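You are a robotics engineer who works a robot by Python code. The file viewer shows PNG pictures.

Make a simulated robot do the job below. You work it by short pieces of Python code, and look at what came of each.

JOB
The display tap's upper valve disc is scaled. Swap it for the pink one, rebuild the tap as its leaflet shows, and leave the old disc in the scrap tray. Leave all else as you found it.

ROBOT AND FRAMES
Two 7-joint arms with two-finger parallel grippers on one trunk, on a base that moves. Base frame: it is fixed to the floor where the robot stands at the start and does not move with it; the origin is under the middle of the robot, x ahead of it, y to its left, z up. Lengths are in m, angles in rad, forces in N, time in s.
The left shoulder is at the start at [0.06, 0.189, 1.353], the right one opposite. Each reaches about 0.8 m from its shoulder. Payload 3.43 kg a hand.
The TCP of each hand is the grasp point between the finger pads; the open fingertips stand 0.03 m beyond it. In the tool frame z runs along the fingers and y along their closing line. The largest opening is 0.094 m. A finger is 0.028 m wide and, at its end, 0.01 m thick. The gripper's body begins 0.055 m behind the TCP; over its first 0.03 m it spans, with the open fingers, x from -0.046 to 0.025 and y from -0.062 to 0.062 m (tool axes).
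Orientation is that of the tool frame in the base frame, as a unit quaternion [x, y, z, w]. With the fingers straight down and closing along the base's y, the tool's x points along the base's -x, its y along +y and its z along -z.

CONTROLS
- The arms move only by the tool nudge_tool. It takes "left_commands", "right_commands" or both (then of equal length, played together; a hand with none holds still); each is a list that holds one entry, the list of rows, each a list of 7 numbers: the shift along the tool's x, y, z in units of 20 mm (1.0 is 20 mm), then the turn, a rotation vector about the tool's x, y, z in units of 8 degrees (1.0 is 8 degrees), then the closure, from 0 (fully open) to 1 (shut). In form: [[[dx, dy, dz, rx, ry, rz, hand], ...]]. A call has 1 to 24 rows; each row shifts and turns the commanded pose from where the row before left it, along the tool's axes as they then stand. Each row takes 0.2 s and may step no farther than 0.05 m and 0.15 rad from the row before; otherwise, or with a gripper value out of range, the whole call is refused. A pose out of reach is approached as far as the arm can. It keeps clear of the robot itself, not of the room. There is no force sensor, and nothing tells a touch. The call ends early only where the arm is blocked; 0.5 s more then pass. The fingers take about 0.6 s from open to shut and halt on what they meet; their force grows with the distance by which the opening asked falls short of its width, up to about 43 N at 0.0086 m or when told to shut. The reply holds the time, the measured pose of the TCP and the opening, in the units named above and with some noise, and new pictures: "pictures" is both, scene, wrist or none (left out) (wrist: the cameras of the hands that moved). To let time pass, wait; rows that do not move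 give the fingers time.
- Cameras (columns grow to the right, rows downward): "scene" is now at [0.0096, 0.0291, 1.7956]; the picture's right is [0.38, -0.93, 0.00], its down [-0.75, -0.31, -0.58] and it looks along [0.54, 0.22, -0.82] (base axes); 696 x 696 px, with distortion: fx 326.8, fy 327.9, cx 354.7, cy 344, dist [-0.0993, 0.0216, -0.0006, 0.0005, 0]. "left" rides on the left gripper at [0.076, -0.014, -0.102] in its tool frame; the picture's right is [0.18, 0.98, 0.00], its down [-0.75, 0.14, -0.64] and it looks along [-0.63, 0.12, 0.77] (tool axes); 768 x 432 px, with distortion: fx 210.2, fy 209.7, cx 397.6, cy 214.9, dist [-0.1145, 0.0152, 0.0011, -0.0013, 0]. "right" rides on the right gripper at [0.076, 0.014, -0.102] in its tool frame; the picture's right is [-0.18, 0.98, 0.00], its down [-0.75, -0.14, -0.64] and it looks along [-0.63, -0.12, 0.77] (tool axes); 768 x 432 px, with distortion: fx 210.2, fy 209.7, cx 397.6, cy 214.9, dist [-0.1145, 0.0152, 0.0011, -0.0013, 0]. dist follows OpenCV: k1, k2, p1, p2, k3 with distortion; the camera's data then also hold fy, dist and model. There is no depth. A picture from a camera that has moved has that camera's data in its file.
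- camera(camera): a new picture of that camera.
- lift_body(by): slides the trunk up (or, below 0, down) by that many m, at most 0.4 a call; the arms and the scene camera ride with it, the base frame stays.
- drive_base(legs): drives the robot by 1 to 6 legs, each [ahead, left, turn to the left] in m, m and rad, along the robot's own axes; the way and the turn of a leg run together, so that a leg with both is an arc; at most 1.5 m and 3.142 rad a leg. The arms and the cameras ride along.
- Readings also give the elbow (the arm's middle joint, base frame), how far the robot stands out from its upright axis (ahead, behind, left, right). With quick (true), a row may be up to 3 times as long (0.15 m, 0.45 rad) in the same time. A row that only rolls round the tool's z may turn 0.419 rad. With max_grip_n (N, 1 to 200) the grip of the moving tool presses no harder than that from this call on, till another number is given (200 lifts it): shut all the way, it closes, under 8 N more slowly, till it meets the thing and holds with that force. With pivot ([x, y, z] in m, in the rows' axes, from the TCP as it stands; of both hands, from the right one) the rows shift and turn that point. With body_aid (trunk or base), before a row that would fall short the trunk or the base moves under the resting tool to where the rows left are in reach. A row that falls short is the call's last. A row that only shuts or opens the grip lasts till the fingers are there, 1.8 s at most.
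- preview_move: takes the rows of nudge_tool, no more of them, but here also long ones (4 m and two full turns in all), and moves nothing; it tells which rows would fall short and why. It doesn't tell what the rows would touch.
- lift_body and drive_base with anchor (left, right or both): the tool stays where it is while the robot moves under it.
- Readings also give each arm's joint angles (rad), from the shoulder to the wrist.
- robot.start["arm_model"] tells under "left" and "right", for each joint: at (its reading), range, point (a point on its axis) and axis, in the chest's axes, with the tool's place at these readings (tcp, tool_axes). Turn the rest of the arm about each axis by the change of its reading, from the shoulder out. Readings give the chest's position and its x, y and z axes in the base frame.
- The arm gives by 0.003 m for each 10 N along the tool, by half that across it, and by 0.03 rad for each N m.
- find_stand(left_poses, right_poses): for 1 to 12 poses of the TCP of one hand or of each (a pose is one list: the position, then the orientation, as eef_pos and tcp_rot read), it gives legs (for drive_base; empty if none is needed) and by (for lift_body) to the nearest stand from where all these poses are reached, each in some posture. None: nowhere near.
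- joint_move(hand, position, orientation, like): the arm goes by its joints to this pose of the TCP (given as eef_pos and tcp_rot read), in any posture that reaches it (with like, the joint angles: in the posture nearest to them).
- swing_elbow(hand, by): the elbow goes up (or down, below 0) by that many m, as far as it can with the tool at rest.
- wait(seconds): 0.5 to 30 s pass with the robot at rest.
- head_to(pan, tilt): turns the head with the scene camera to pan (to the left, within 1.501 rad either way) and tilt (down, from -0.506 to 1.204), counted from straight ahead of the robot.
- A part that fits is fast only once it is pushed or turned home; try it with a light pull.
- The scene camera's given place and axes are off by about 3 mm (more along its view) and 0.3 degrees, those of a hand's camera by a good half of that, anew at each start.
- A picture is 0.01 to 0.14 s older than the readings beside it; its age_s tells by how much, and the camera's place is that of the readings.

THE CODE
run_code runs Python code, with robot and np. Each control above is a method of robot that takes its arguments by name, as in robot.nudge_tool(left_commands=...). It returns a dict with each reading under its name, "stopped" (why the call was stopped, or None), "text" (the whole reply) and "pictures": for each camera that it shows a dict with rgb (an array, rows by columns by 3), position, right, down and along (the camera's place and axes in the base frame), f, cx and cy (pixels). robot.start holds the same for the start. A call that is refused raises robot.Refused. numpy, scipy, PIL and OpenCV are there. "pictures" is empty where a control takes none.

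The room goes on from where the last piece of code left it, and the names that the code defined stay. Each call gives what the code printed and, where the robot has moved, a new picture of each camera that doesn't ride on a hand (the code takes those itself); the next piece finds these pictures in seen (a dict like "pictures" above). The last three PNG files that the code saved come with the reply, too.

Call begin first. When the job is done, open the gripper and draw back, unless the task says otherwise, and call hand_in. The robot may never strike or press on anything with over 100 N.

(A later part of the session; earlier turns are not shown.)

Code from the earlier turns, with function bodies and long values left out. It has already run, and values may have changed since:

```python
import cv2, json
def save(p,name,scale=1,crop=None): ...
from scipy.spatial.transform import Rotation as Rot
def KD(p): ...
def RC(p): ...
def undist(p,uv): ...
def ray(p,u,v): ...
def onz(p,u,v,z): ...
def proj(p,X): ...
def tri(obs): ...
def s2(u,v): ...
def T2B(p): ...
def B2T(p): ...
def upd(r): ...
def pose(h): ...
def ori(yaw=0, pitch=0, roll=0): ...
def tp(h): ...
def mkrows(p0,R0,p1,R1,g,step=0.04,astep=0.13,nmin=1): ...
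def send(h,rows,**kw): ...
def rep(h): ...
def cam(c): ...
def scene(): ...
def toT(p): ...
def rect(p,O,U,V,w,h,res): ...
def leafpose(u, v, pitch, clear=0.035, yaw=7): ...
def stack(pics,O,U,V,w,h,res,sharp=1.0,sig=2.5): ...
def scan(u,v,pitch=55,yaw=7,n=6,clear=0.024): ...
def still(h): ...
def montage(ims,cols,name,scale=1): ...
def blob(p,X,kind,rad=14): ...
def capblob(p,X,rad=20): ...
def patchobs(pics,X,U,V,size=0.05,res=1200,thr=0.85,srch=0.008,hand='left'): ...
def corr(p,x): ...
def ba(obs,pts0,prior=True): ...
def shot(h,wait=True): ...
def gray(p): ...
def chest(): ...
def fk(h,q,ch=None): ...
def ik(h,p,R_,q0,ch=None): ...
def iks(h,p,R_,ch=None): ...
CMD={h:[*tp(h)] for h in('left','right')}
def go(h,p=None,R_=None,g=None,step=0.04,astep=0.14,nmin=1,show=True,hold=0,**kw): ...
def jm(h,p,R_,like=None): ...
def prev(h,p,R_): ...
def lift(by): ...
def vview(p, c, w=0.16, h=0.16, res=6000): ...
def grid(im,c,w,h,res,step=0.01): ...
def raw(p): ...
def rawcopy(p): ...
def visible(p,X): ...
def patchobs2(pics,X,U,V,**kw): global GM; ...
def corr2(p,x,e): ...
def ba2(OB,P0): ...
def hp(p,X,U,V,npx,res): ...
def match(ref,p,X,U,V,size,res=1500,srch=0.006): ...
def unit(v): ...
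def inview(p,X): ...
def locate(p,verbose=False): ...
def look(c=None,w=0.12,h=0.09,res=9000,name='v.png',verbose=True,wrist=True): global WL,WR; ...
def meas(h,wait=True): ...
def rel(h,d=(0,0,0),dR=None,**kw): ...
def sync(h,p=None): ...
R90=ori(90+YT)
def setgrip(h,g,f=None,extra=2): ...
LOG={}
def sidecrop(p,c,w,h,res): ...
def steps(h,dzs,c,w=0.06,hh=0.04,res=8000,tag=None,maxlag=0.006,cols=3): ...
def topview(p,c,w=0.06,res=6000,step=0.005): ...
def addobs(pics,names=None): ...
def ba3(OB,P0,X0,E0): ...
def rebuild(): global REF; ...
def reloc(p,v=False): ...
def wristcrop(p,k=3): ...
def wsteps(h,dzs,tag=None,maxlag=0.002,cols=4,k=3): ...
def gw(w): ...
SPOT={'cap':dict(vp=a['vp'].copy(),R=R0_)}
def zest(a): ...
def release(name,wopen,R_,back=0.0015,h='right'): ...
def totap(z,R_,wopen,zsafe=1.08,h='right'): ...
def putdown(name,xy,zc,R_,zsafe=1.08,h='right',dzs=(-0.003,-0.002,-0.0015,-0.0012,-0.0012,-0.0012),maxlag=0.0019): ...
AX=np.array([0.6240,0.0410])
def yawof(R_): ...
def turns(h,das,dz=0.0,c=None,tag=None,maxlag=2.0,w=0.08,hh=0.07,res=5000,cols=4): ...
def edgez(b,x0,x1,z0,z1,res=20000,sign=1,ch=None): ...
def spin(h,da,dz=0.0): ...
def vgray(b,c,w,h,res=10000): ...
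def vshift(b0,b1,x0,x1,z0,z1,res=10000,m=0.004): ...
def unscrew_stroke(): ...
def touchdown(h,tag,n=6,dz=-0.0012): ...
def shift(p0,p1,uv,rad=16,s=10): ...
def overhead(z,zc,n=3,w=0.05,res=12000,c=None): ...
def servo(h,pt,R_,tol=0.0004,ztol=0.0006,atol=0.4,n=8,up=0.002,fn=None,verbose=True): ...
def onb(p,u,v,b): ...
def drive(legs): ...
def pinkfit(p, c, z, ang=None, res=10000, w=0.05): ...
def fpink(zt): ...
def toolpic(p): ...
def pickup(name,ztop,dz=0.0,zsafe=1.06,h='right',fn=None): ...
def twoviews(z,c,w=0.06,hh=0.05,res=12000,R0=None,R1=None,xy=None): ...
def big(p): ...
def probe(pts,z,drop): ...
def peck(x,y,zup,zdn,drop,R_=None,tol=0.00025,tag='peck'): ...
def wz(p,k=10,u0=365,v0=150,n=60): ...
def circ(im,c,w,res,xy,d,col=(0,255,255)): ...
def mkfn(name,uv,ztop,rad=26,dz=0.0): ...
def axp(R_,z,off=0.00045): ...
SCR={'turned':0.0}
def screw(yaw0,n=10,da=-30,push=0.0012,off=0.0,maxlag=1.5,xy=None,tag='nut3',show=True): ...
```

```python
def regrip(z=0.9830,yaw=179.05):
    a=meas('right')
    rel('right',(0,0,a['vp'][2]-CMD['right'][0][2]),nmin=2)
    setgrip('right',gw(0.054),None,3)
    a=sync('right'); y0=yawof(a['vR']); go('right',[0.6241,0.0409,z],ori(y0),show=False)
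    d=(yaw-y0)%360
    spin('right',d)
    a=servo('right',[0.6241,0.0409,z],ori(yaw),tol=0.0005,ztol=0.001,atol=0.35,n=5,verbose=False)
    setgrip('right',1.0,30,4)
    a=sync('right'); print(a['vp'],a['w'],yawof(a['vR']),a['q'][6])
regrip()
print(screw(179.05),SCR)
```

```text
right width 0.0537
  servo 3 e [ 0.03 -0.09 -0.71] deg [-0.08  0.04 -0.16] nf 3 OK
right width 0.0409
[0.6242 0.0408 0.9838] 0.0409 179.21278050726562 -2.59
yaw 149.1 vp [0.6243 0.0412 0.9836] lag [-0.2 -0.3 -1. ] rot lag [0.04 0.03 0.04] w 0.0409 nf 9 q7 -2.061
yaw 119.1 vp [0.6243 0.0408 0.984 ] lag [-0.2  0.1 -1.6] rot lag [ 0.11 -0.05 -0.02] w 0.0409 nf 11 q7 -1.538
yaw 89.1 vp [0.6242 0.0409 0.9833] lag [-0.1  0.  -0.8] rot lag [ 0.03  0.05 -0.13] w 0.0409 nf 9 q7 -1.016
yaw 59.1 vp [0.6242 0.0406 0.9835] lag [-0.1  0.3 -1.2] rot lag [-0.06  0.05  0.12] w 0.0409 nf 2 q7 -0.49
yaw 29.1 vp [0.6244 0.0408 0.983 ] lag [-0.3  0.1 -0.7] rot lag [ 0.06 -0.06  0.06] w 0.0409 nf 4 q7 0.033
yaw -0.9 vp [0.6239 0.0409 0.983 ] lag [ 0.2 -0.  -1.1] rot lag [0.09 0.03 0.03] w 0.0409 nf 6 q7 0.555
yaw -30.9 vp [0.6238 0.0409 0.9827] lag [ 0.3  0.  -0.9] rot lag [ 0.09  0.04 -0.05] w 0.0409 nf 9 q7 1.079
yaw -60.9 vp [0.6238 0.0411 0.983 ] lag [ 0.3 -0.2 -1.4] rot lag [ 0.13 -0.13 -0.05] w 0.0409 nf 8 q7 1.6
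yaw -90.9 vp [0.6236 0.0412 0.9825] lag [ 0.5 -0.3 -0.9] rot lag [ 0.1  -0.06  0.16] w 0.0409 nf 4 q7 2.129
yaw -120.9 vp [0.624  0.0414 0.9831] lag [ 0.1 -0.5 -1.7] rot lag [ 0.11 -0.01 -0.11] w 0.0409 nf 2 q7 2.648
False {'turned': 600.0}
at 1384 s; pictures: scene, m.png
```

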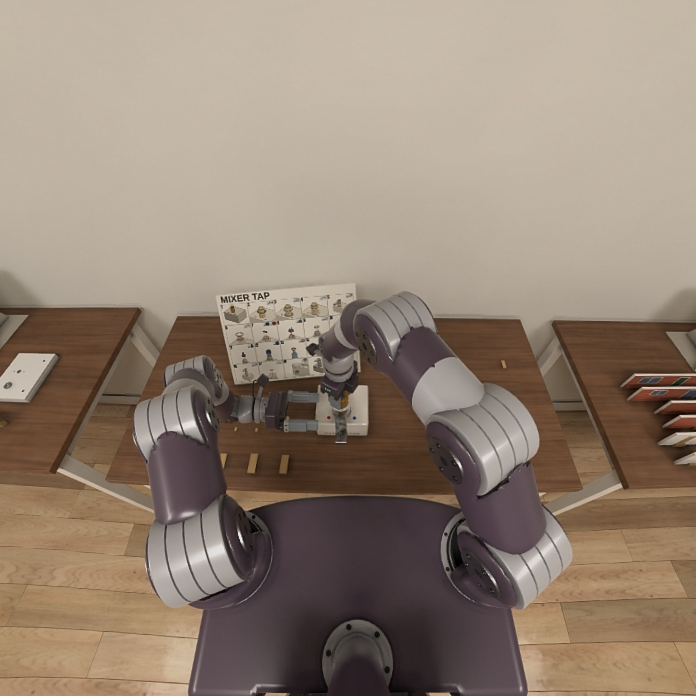

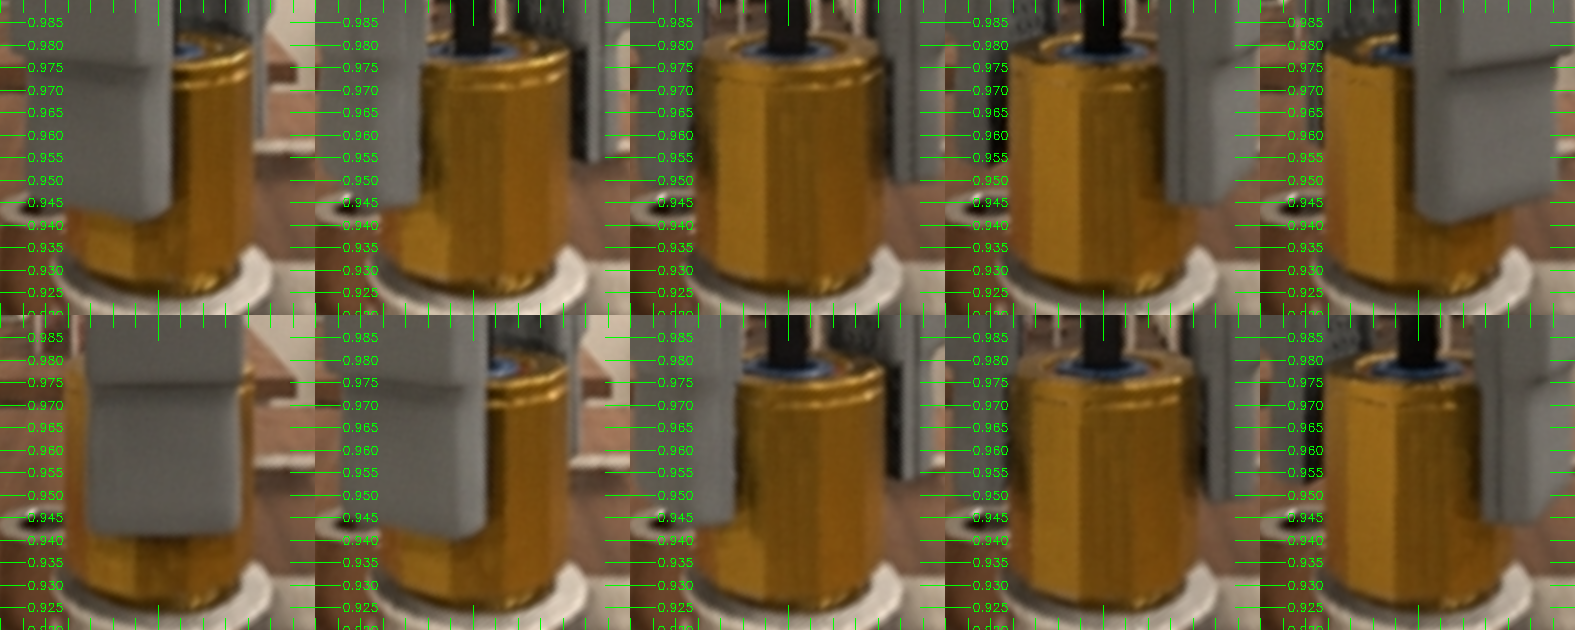

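```python
for k in range(2):
    regrip(z=0.982)
    t=screw(179.05); print(t,SCR)
    if t: break
```

```text
right width 0.0538
  servo 3 e [-0.34 -0.35 -0.03] deg [-0.17 -0.24  0.14] nf 3 OK
right width 0.0409
[0.6244 0.0412 0.9821] 0.0409 179.04061546444305 -2.585
yaw 149.1 vp [0.6243 0.041  0.9818] lag [-0.2 -0.1 -1. ] rot lag [-0.02  0.08  0.04] w 0.0409 nf 9 q7 -2.063
yaw 119.1 vp [0.6244 0.0405 0.982 ] lag [-0.3  0.4 -1.4] rot lag [0.   0.02 0.  ] w 0.0409 nf 11 q7 -1.538
yaw 89.1 vp [0.6242 0.0409 0.9818] lag [-0.1  0.  -1.1] rot lag [ 0.13  0.03 -0.05] w 0.0409 nf 9 q7 -1.018
yaw 59.1 vp [0.6241 0.0404 0.9819] lag [ 0.   0.5 -1.3] rot lag [-0.01  0.01 -0.02] w 0.0409 nf 2 q7 -0.496
yaw 29.1 vp [0.6243 0.0406 0.9808] lag [-0.2  0.3 -0.2] rot lag [-0.01 -0.09 -0.05] w 0.0409 nf 4 q7 0.031
yaw -0.9 vp [0.6238 0.0407 0.9813] lag [ 0.3  0.2 -1.3] rot lag [ 0.02 -0.04 -0.19] w 0.0409 nf 6 q7 0.552
yaw -30.9 vp [0.6237 0.0406 0.9809] lag [ 0.4  0.3 -0.9] rot lag [-0.04 -0.03  0.17] w 0.0409 nf 10 q7 1.079
yaw -60.9 vp [0.6236 0.0412 0.981 ] lag [ 0.5 -0.3 -1.2] rot lag [ 0.01 -0.07  0.2 ] w 0.0408 nf 7 q7 1.6
yaw -90.9 vp [0.6233 0.0411 0.98  ] lag [ 0.8 -0.2 -0.3] rot lag [-0.04  0.1   0.11] w 0.0408 nf 4 q7 2.122
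yaw -120.9 vp [0.6239 0.0412 0.9801] lag [ 0.2 -0.3 -1. ] rot lag [-0.07  0.02 -0.11] w 0.0408 nf 2 q7 2.646
False {'turned': 900.0}
right width 0.0539
  servo 1 e [-0.1   0.1  -0.34] deg [ 0.2   0.13 -0.22] nf 3 OK
right width 0.0409
[0.6245 0.0417 0.9823] 0.0409 179.2323949783671 -2.595
yaw 149.1 vp [0.6244 0.0414 0.982 ] lag [-0.3 -0.5 -1. ] rot lag [-0.01  0.04  0.25] w 0.0409 nf 9 q7 -2.058
yaw 119.1 vp [0.6242 0.0409 0.9821] lag [-0.1  0.  -1.2] rot lag [0.13 0.08 0.02] w 0.0409 nf 11 q7 -1.536
yaw 89.1 vp [0.6242 0.0408 0.981 ] lag [-0.1  0.1 -0.2] rot lag [0.01 0.07 0.14] w 0.0409 nf 9 q7 -1.014
yaw 59.1 vp [0.6243 0.0407 0.981 ] lag [-0.2  0.2 -0.9] rot lag [-0.06  0.02  0.14] w 0.0409 nf 2 q7 -0.494
yaw 29.1 vp [0.6242 0.0407 0.9805] lag [-0.1  0.2 -0.6] rot lag [-0.11  0.17  0.25] w 0.0407 nf 4 q7 0.033
yaw -0.9 vp [0.6238 0.0408 0.9805] lag [ 0.3  0.1 -0.9] rot lag [0.03 0.35 0.31] w 0.0407 nf 6 q7 0.562
yaw -30.9 vp [0.6239 0.0407 0.9802] lag [ 0.2  0.2 -0.9] rot lag [ 0.11  0.24 -0.04] w 0.0407 nf 9 q7 1.084
yaw -60.9 vp [0.6236 0.041  0.9801] lag [ 0.5 -0.1 -0.9] rot lag [0.13 0.08 0.33] w 0.0407 nf 6 q7 1.613
yaw -90.9 vp [0.6235 0.0412 0.9796] lag [ 0.6 -0.3 -0.6] rot lag [0.05 0.03 0.26] w 0.0407 nf 4 q7 2.128
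yaw -120.9 vp [0.624  0.0412 0.9796] lag [ 0.1 -0.3 -1.1] rot lag [-0.13  0.11  0.11] w 0.0407 nf 2 q7 2.648
False {'turned': 1200.0}
at 1462 s; pictures: scene, m.png
```

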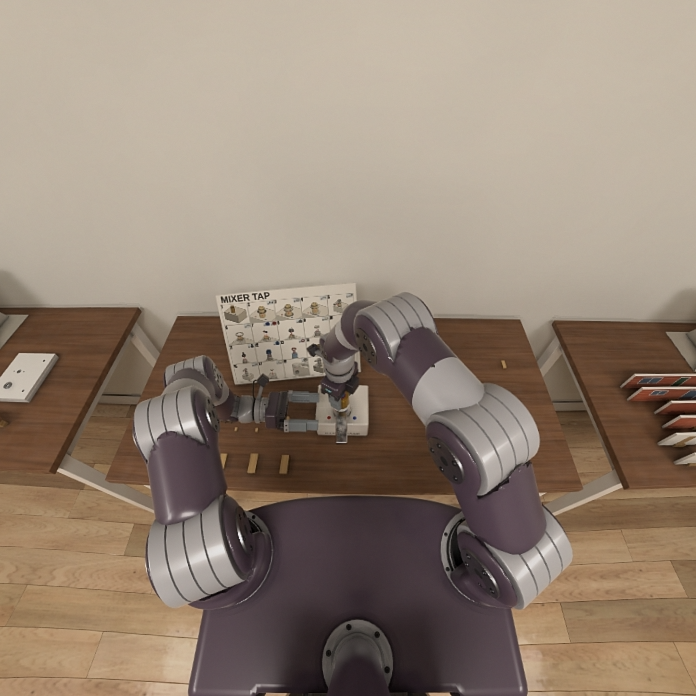

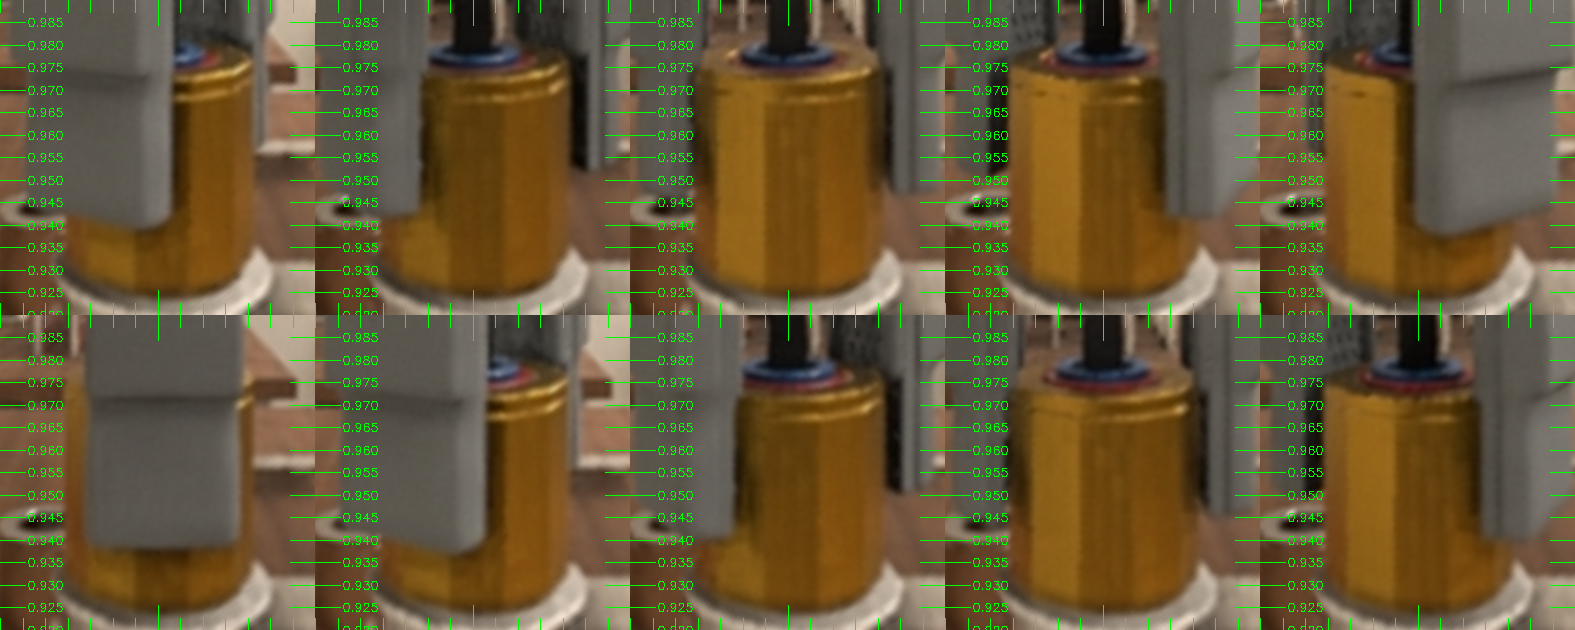

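```python
regrip(z=0.980)
t=screw(179.05,n=20,da=-15,push=0.0006,maxlag=1.0); print(t,SCR)
```

```text
right width 0.0537
  servo 0 e [ 0.32  0.01 -0.06] deg [0.16 0.09 0.35] nf 3 OK
right width 0.0411
[0.6242 0.0413 0.98  ] 0.0411 178.80509491811154 -2.588
yaw 164.1 vp [0.6241 0.0412 0.98  ] lag [ 0.  -0.3 -0.6] rot lag [-0.05 -0.04 -0.42] w 0.0411 nf 6 q7 -2.335
yaw 149.1 vp [0.624  0.0413 0.9798] lag [ 0.1 -0.4 -0.4] rot lag [-0.07 -0.07 -0.03] w 0.0411 nf 9 q7 -2.068
yaw 134.1 vp [0.6242 0.041  0.9798] lag [-0.1 -0.1 -0.6] rot lag [-0.08 -0.05 -0.25] w 0.0411 nf 9 q7 -1.808
yaw 119.1 vp [0.624  0.0409 0.9796] lag [ 0.1 -0.  -0.4] rot lag [-0.04  0.04 -0.46] w 0.0411 nf 12 q7 -1.552
yaw 104.1 vp [0.6241 0.041  0.9793] lag [ 0.  -0.1 -0.3] rot lag [-0.13  0.14  0.  ] w 0.0411 nf 10 q7 -1.283
yaw 89.1 vp [0.6242 0.0409 0.9792] lag [-0.1 -0.  -0.3] rot lag [-0.18 -0.   -0.35] w 0.0411 nf 8 q7 -1.03
yaw 74.1 vp [0.6241 0.0407 0.9792] lag [-0.   0.2 -0.5] rot lag [-0.38  0.09 -0.03] w 0.0411 nf 5 q7 -0.764
yaw 59.1 vp [0.6241 0.0407 0.9796] lag [ 0.   0.2 -1.1] rot lag [-0.2   0.2   0.11] w 0.0411 nf 2 q7 -0.499
yaw 44.1 vp [0.6245 0.0406 0.9782] lag [-0.4  0.3  0.6] rot lag [-0.33  0.24  0.07] w 0.0411 nf 3 q7 -0.236
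yaw 29.1 vp [0.6242 0.0407 0.9787] lag [-0.1  0.2 -0.8] rot lag [-0.29  0.49 -0.51] w 0.0411 nf 4 q7 0.021
yaw 14.1 vp [0.624  0.0407 0.9784] lag [ 0.1  0.2 -0.4] rot lag [-0.17  0.62  0.04] w 0.0411 nf 2 q7 0.297
yaw -0.9 vp [0.6239 0.0408 0.9788] lag [ 0.2  0.1 -0.9] rot lag [ 0.    0.61 -0.  ] w 0.0411 nf 6 q7 0.562
yaw -15.9 vp [0.624  0.0408 0.9787] lag [ 0.1  0.1 -0.7] rot lag [ 0.1   0.45 -0.06] w 0.0411 nf 10 q7 0.829
yaw -30.9 vp [0.6238 0.0408 0.9785] lag [ 0.3  0.1 -0.5] rot lag [ 0.16  0.36 -0.23] w 0.0411 nf 9 q7 1.084
yaw -45.9 vp [0.6238 0.0408 0.978 ] lag [ 0.3  0.1 -0.1] rot lag [ 0.18  0.26 -0.28] w 0.0411 nf 6 q7 1.342
yaw -60.9 vp [0.6236 0.041  0.9779] lag [ 0.5 -0.1 -0.3] rot lag [ 0.16  0.14 -0.2 ] w 0.0411 nf 6 q7 1.602
yaw -75.9 vp [0.6235 0.041  0.9776] lag [ 0.6 -0.1 -0.2] rot lag [ 0.19  0.1  -0.23] w 0.0411 nf 6 q7 1.866
yaw -90.9 vp [0.6235 0.0409 0.9778] lag [ 0.6  0.  -0.6] rot lag [-0.01  0.05 -0.24] w 0.0411 nf 4 q7 2.121
yaw -105.9 vp [0.6237 0.0411 0.9776] lag [ 0.4 -0.2 -0.5] rot lag [ 0.01 -0.06 -0.47] w 0.0411 nf 3 q7 2.375
yaw -120.9 vp [0.6236 0.0409 0.9779] lag [ 0.5  0.  -0.8] rot lag [-0.06  0.02 -0.51] w 0.0412 nf 2 q7 2.637
False {'turned': 1500.0}
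at 1507 s; pictures: scene, m.png
```

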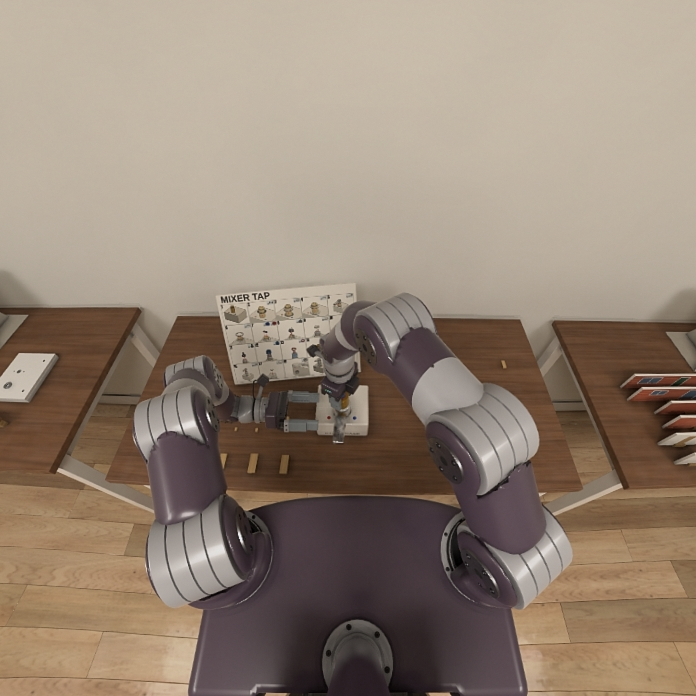

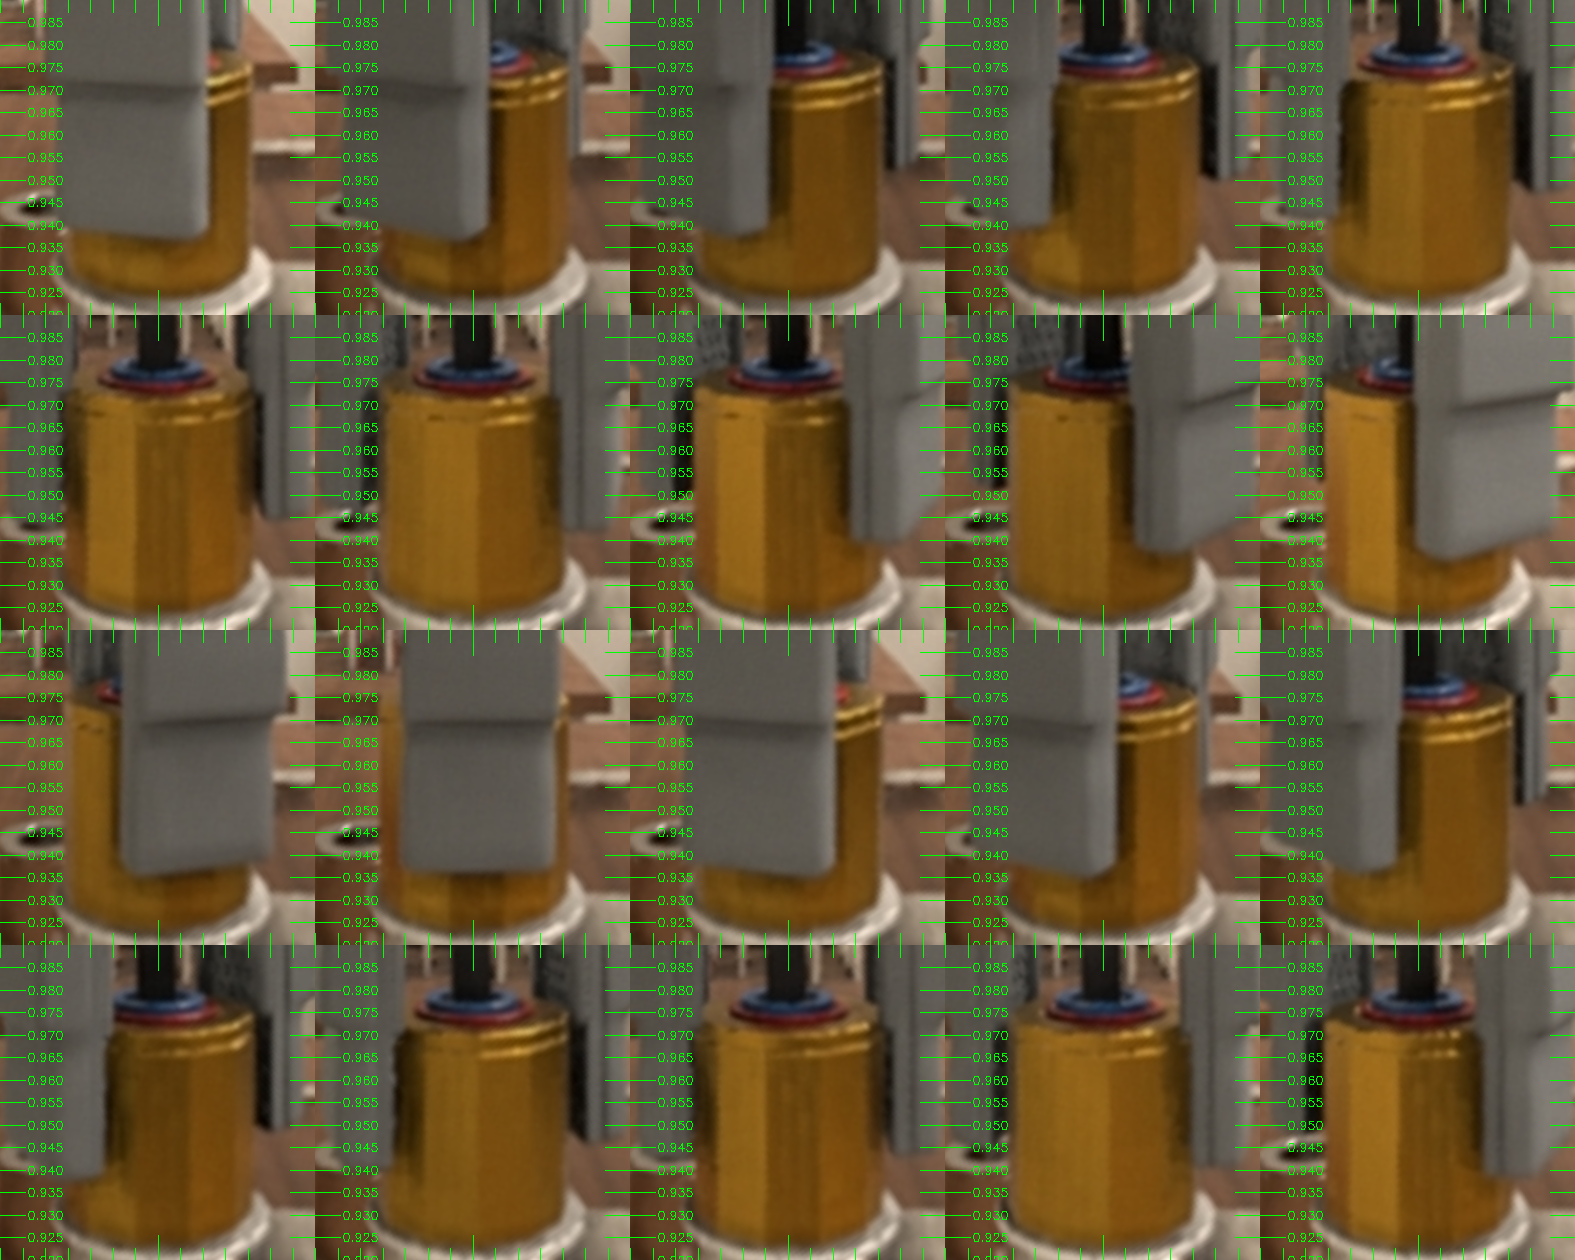

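```python
regrip(z=0.980)
t=screw(179.05,n=6,da=-10,push=0.0004,maxlag=1.0,show=False); print(t,SCR)
b=LOG['nut3'][-1][1]
montage([sidecrop(x,[*AX,0.955],0.06,0.075,10000) for x in (LOG['shroud'][-1][1],LOG['nut3'][-9][1],b)],3,'m.png')
print(LOG['shroud'][-1][1]['position'],b['position'])
```

```text
right width 0.054
  servo 4 e [-0.26  0.1  -0.34] deg [ 0.07  0.13 -0.14] nf 3 OK
right width 0.0408
[0.6244 0.0414 0.9804] 0.0408 179.03367995355597 -2.588
yaw 169.1 vp [0.6243 0.0412 0.9807] lag [-0.2 -0.3 -0.7] rot lag [ 0.02  0.06 -0.09] w 0.0407 nf 6 q7 -2.412
yaw 159.1 vp [0.6243 0.0412 0.9809] lag [-0.2 -0.3 -0.7] rot lag [ 0.02  0.1  -0.44] w 0.0412 nf 7 q7 -2.239
yaw 149.1 vp [0.6238 0.0416 0.9812] lag [ 0.3 -0.7 -0.9] rot lag [ 0.11  0.32 -0.47] w 0.0414 nf 9 q7 -2.065
yaw 139.1 vp [0.6237 0.0413 0.9816] lag [ 0.4 -0.4 -1.1] rot lag [-0.    0.07 -0.24] w 0.0419 nf 8 q7 -1.892
yaw 129.1 vp [0.6237 0.0414 0.9816] lag [ 0.4 -0.5 -0.7] rot lag [ 0.06  0.05 -0.3 ] w 0.0421 nf 11 q7 -1.717
yaw 119.1 vp [0.6235 0.0417 0.9811] lag [ 0.6 -0.8 -0.1] rot lag [ 0.14  0.14 -0.42] w 0.0419 nf 12 q7 -1.543
False {'turned': 1560.0}
[0.6302 0.2279 1.0157] [0.6331 0.2257 1.0157]
at 1537 s; pictures: scene, m.png
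```

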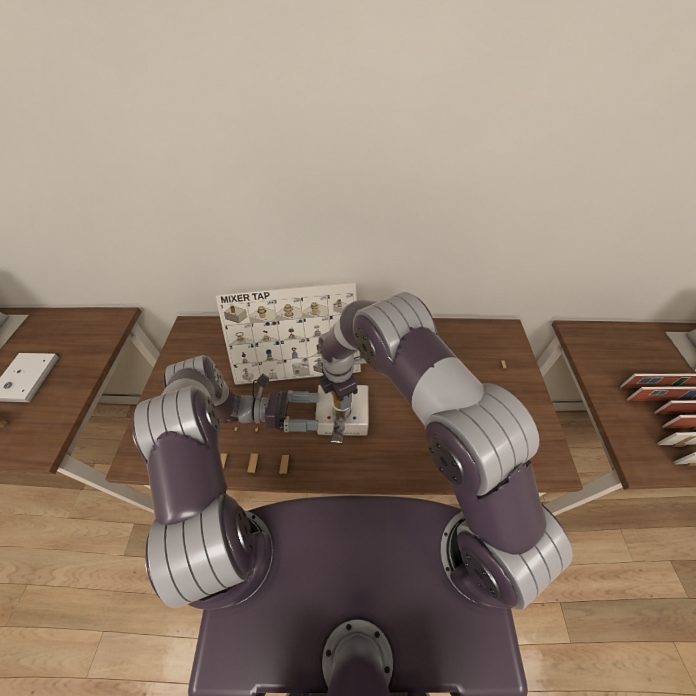

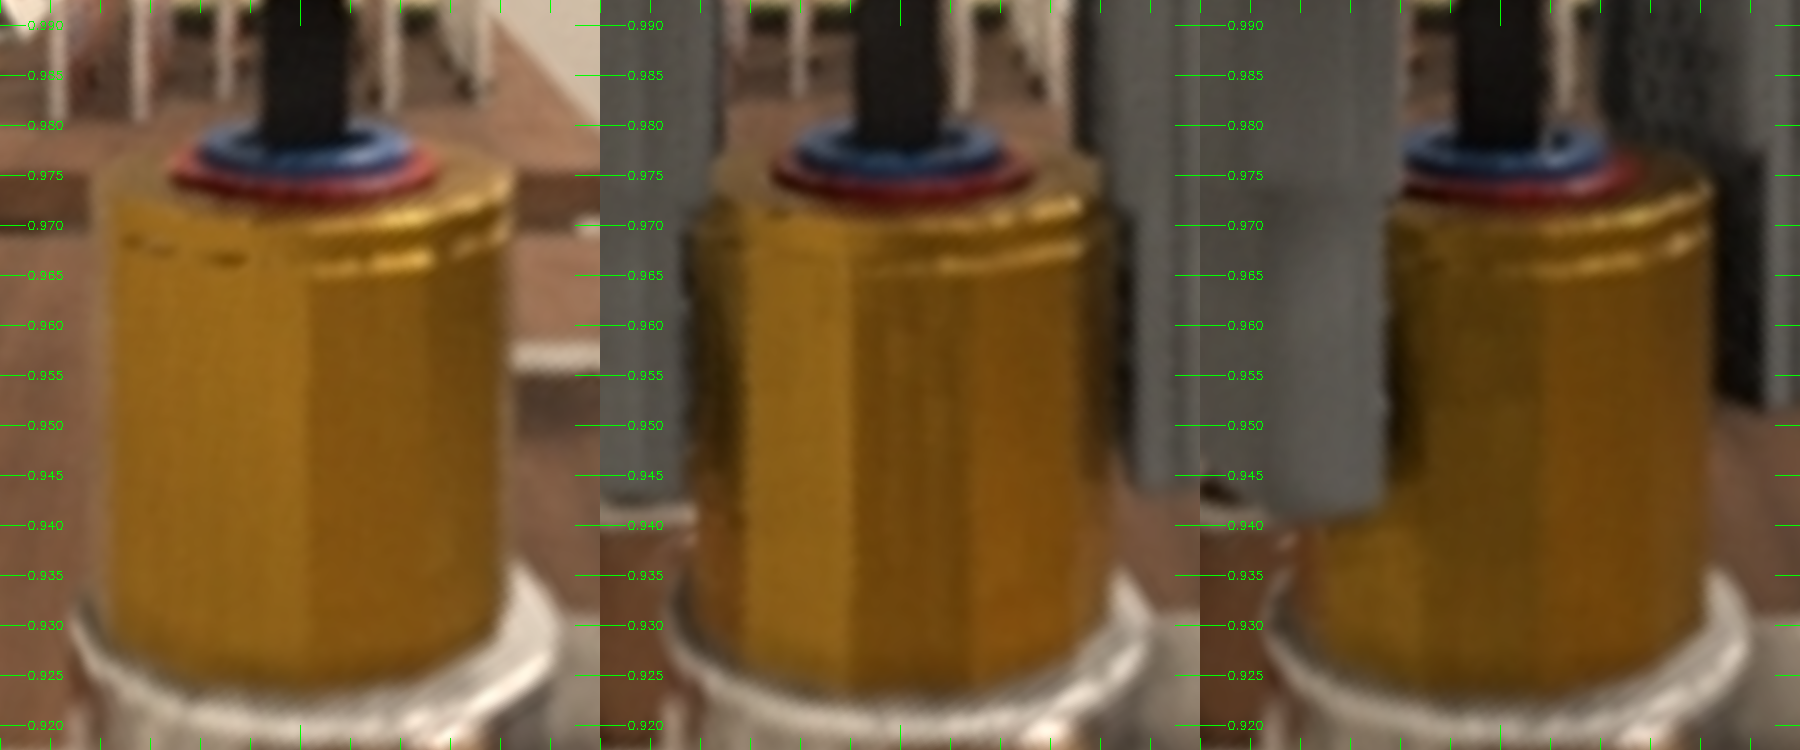

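```python
def unroll(b,z0=0.926,z1=0.9365,r=0.0207):
    th=np.radians(np.arange(-70,70,0.125)); zs=np.linspace(z1+0.008,z0+0.008,60)
    T,Z=np.meshgrid(th,zs)
    X=np.stack([0.6238-r*np.sin(T),0.0410+r*np.cos(T),Z],-1).reshape(-1,3)
    uv=np.array(proj(b,X)).reshape(len(zs),len(th),2).astype(np.float32)
    return cv2.remap(b['rgb'],uv[...,0],uv[...,1],cv2.INTER_CUBIC)
rows=[]
seq=[('orig',LOG['shroud'][-1][1])]+[('%.0f w%.1f'%(yawof(a['vR']),a['w']*1e3),b) for a,b in LOG['nut3'][-12:]]
for n,b in seq:
    im=np.clip(unroll(b).astype(float)*1.6,0,255).astype(np.uint8).copy()
    for d in range(-60,61,15): cv2.line(im,(int((d+70)*8),0),(int((d+70)*8),8),(0,255,0),1)
    cv2.putText(im,n,(5,40),0,0.6,(255,255,255),1); rows.append(im)
save(np.vstack(rows),'m.png')
for a,b in LOG['nut'][:12]: print(a['vp'],a['w'],round(yawof(a['vR']),2))
```

```text
[0.6242 0.041  0.9818] 0.0406 74.1
[0.6242 0.0411 0.9819] 0.0406 74.1
[0.6242 0.041  0.9819] 0.0406 74.13
[0.6241 0.0412 0.9819] 0.0406 75.71
[0.6242 0.0413 0.9822] 0.0406 77.85
[0.6242 0.0412 0.9819] 0.0406 82.02
[0.6242 0.0413 0.9821] 0.0406 88.77
[0.6241 0.0412 0.9822] 0.0406 103.78
[0.6243 0.0409 0.9824] 0.0406 118.74
[0.624  0.0412 0.9823] 0.0406 133.99
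[0.6242 0.0415 0.9822] 0.0406 148.93
[0.624  0.0411 0.982 ] 0.0406 163.98
at 1537 s; pictures: m.png
```

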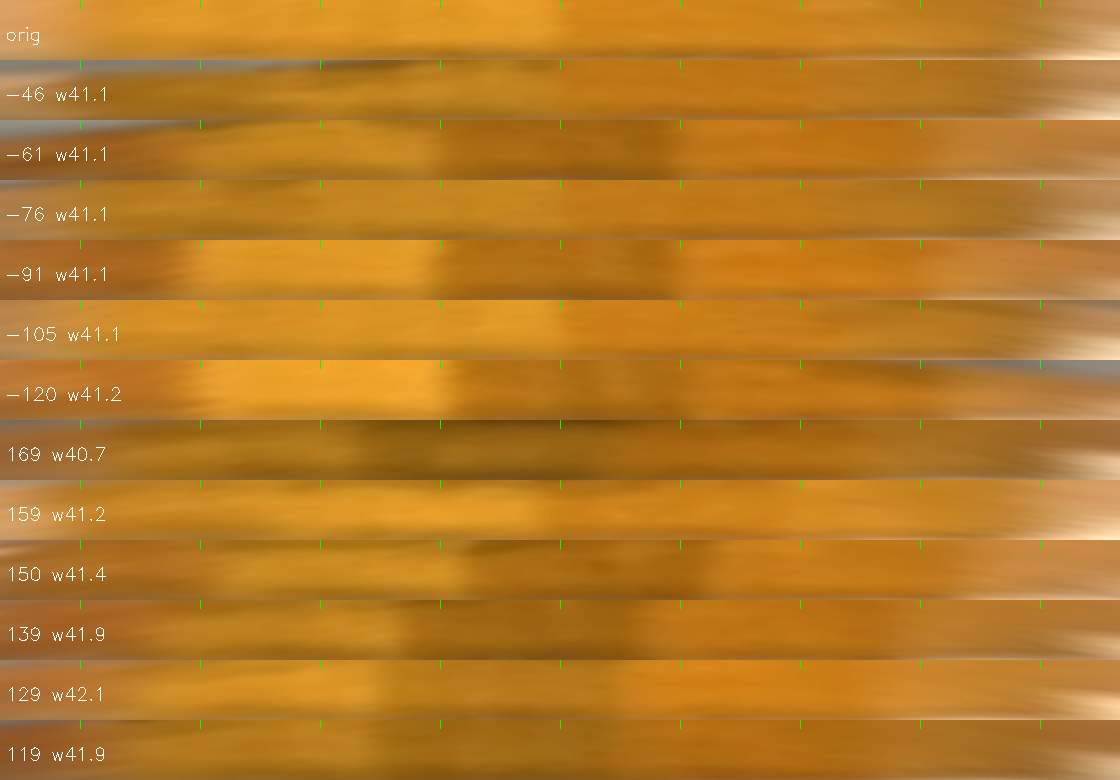

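```python
b0=meas('left')
rel('right',(0,0,0.003),nmin=3); a=meas('right'); b1=meas('left',False); print('pull lag',(CMD['right'][0]-a['vp'])*1e3,a['w'])
rel('right',(0,0,a['vp'][2]-CMD['right'][0][2]),nmin=2)
setgrip('right',gw(0.056),None,3)
sync('right'); go('right',[*AX,1.06],CMD['right'][1],show=False); go('right',[*AX,1.06],R90,show=False)
b=meas('left'); LOG['nutted']=[b]
montage([sidecrop(x,[*AX,0.96],0.06,0.08,8000) for x in (LOG['shroud'][-1][1],b0,b1,b)],4,'s.png')
ts=overhead(1.05,0.975,n=2,w=0.056,res=11000)
print({k:v for k,v in SPOT['shroud'].items() if k!='pics'}); ref=SPOT['shroud']['pics'][1]; print(ref['nf'])
save(np.hstack([wristcrop(SPOT['shroud']['pics'][0],4),wristcrop(ref,4)]),'w.png')
```

```text
pull lag [ 0.394  -0.5146  3.3081] 0.0418
right width 0.0558
right at [0.6232 0.042  1.056 ] err mm [-0.8  1.  -4. ] deg [ 0.1  -0.24  0.05] w 0.0558
{'vp': array([ 0.6696, -0.2095,  0.8527]), 'R': array([[-0.9999,  0.0166,  0.    ],
       [ 0.0166,  0.9999,  0.    ],
       [ 0.    ,  0.    , -1.    ]]), 'wopen': 0.066}
3
at 1546 s; pictures: scene, s.png, m.png, w.png
```

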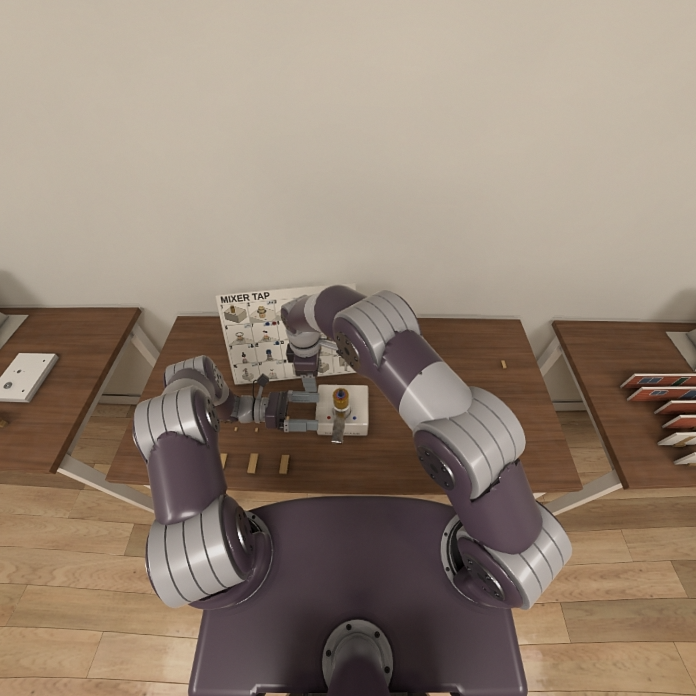

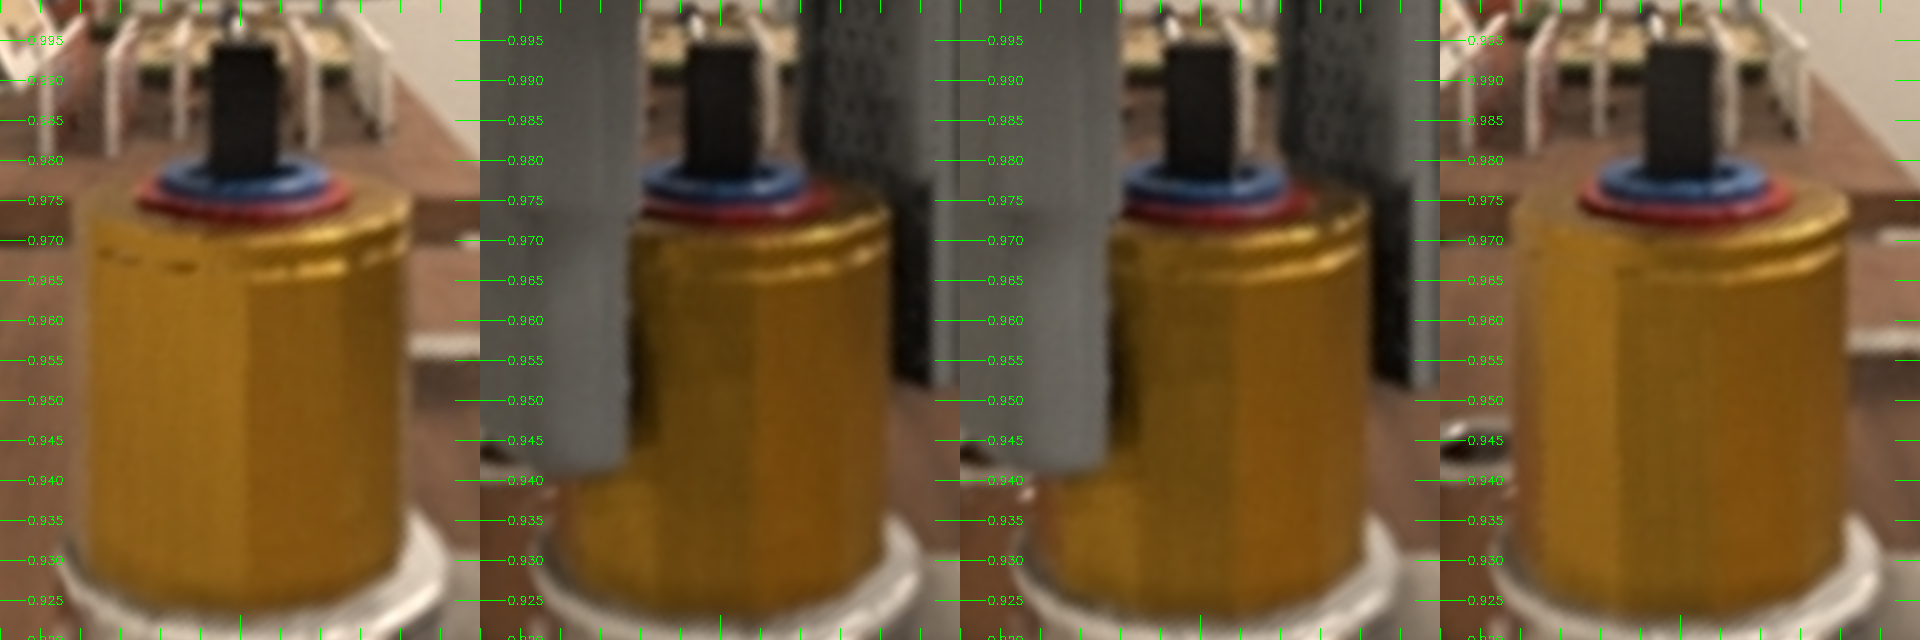

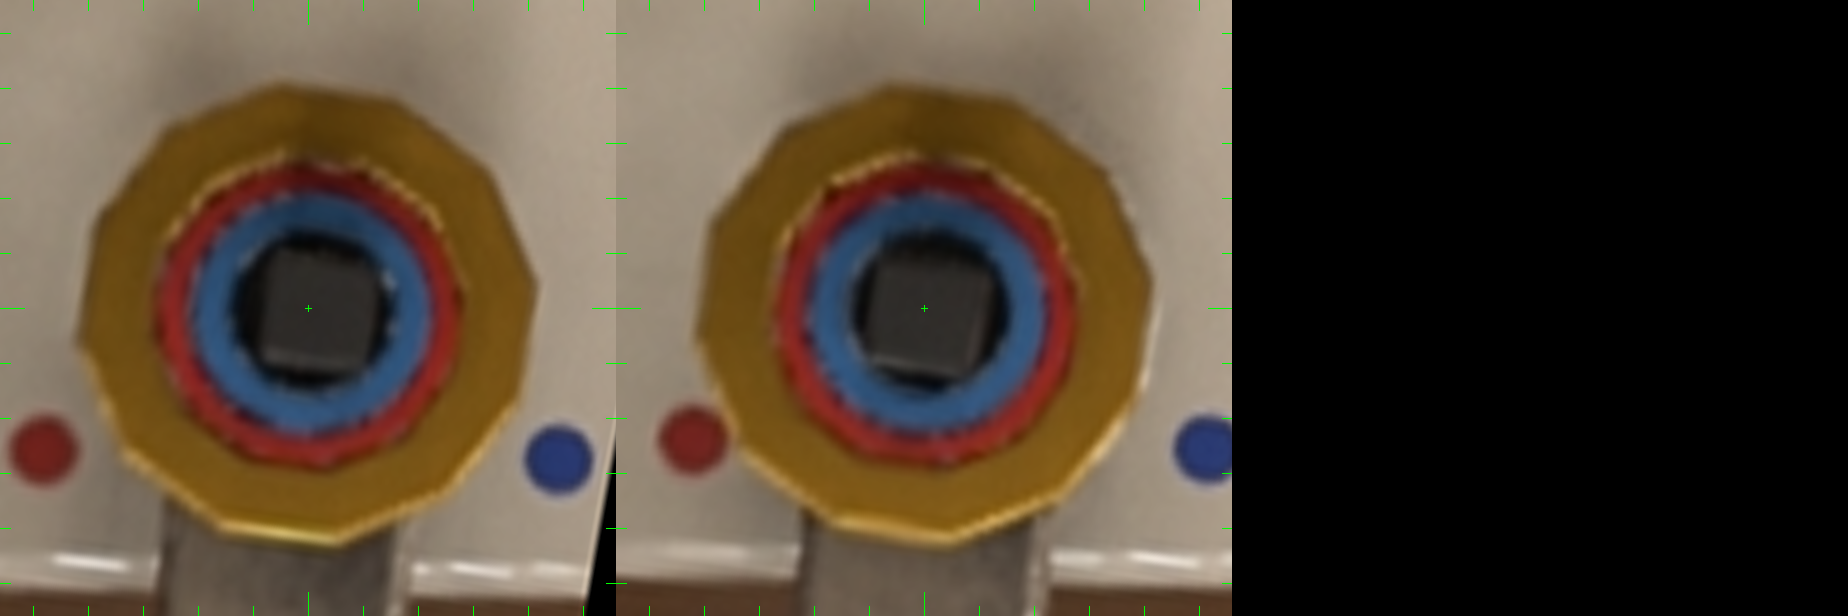

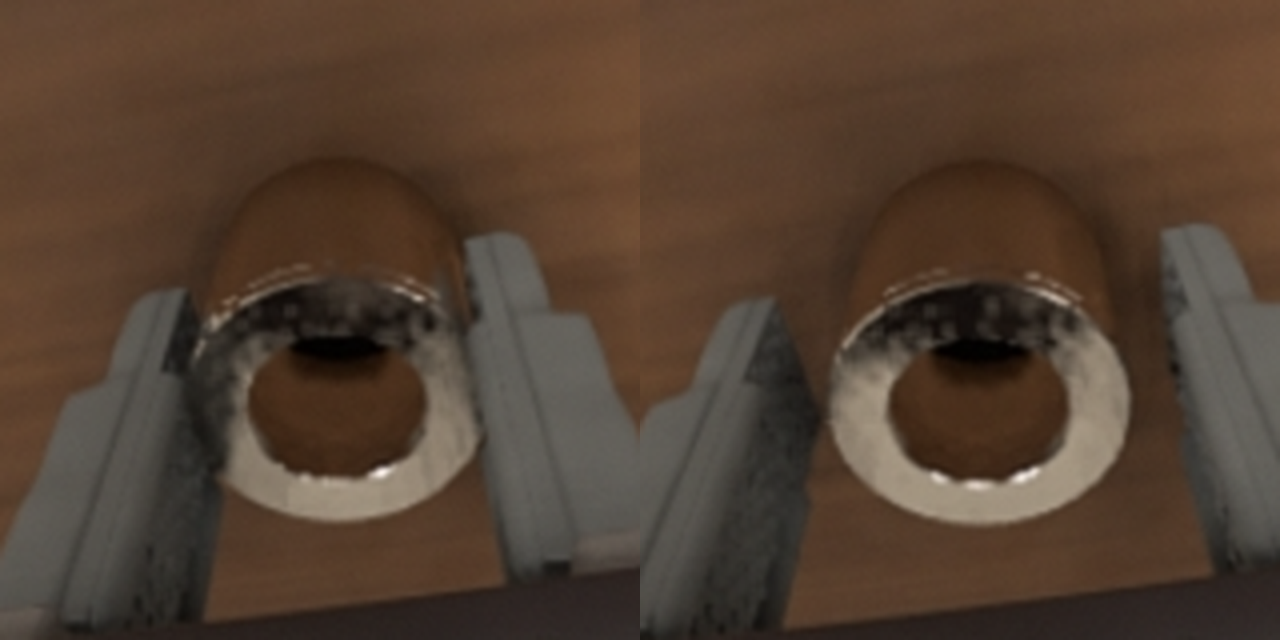

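```python
t0=LOG['nuttop']; print([t['position'] for t in t0])
go('right',[0.585,0.041+0.0775,1.05],R90,show=False); t1=meas('right'); print(t1['position'],t1['nf'])
ims=[topview(t,[0.59,0.041,0.925],0.16,4000,0.01) for t in (t0[0],ts[0],t1)]
ims2=[topview(t,[*AX,0.995],0.02,32000,0.005) for t in (t0[0],ts[0],ts[1])]
montage(ims+ims2,3,'m.png')
import glob; print(sorted(glob.glob('*.png')))
```

```text
[array([0.6078, 0.0158, 1.1433]), array([0.607 , 0.04  , 1.1428]), array([ 0.6043, -0.0348,  1.1453])]
[0.5657 0.0409 1.1526] 12
['l.png', 'm.png', 'r.png', 'r2.png', 'rect.png', 'rect2.png', 'rect3.png', 's.png', 'v.png', 'w.png']
at 1548 s; pictures: scene, m.png
```

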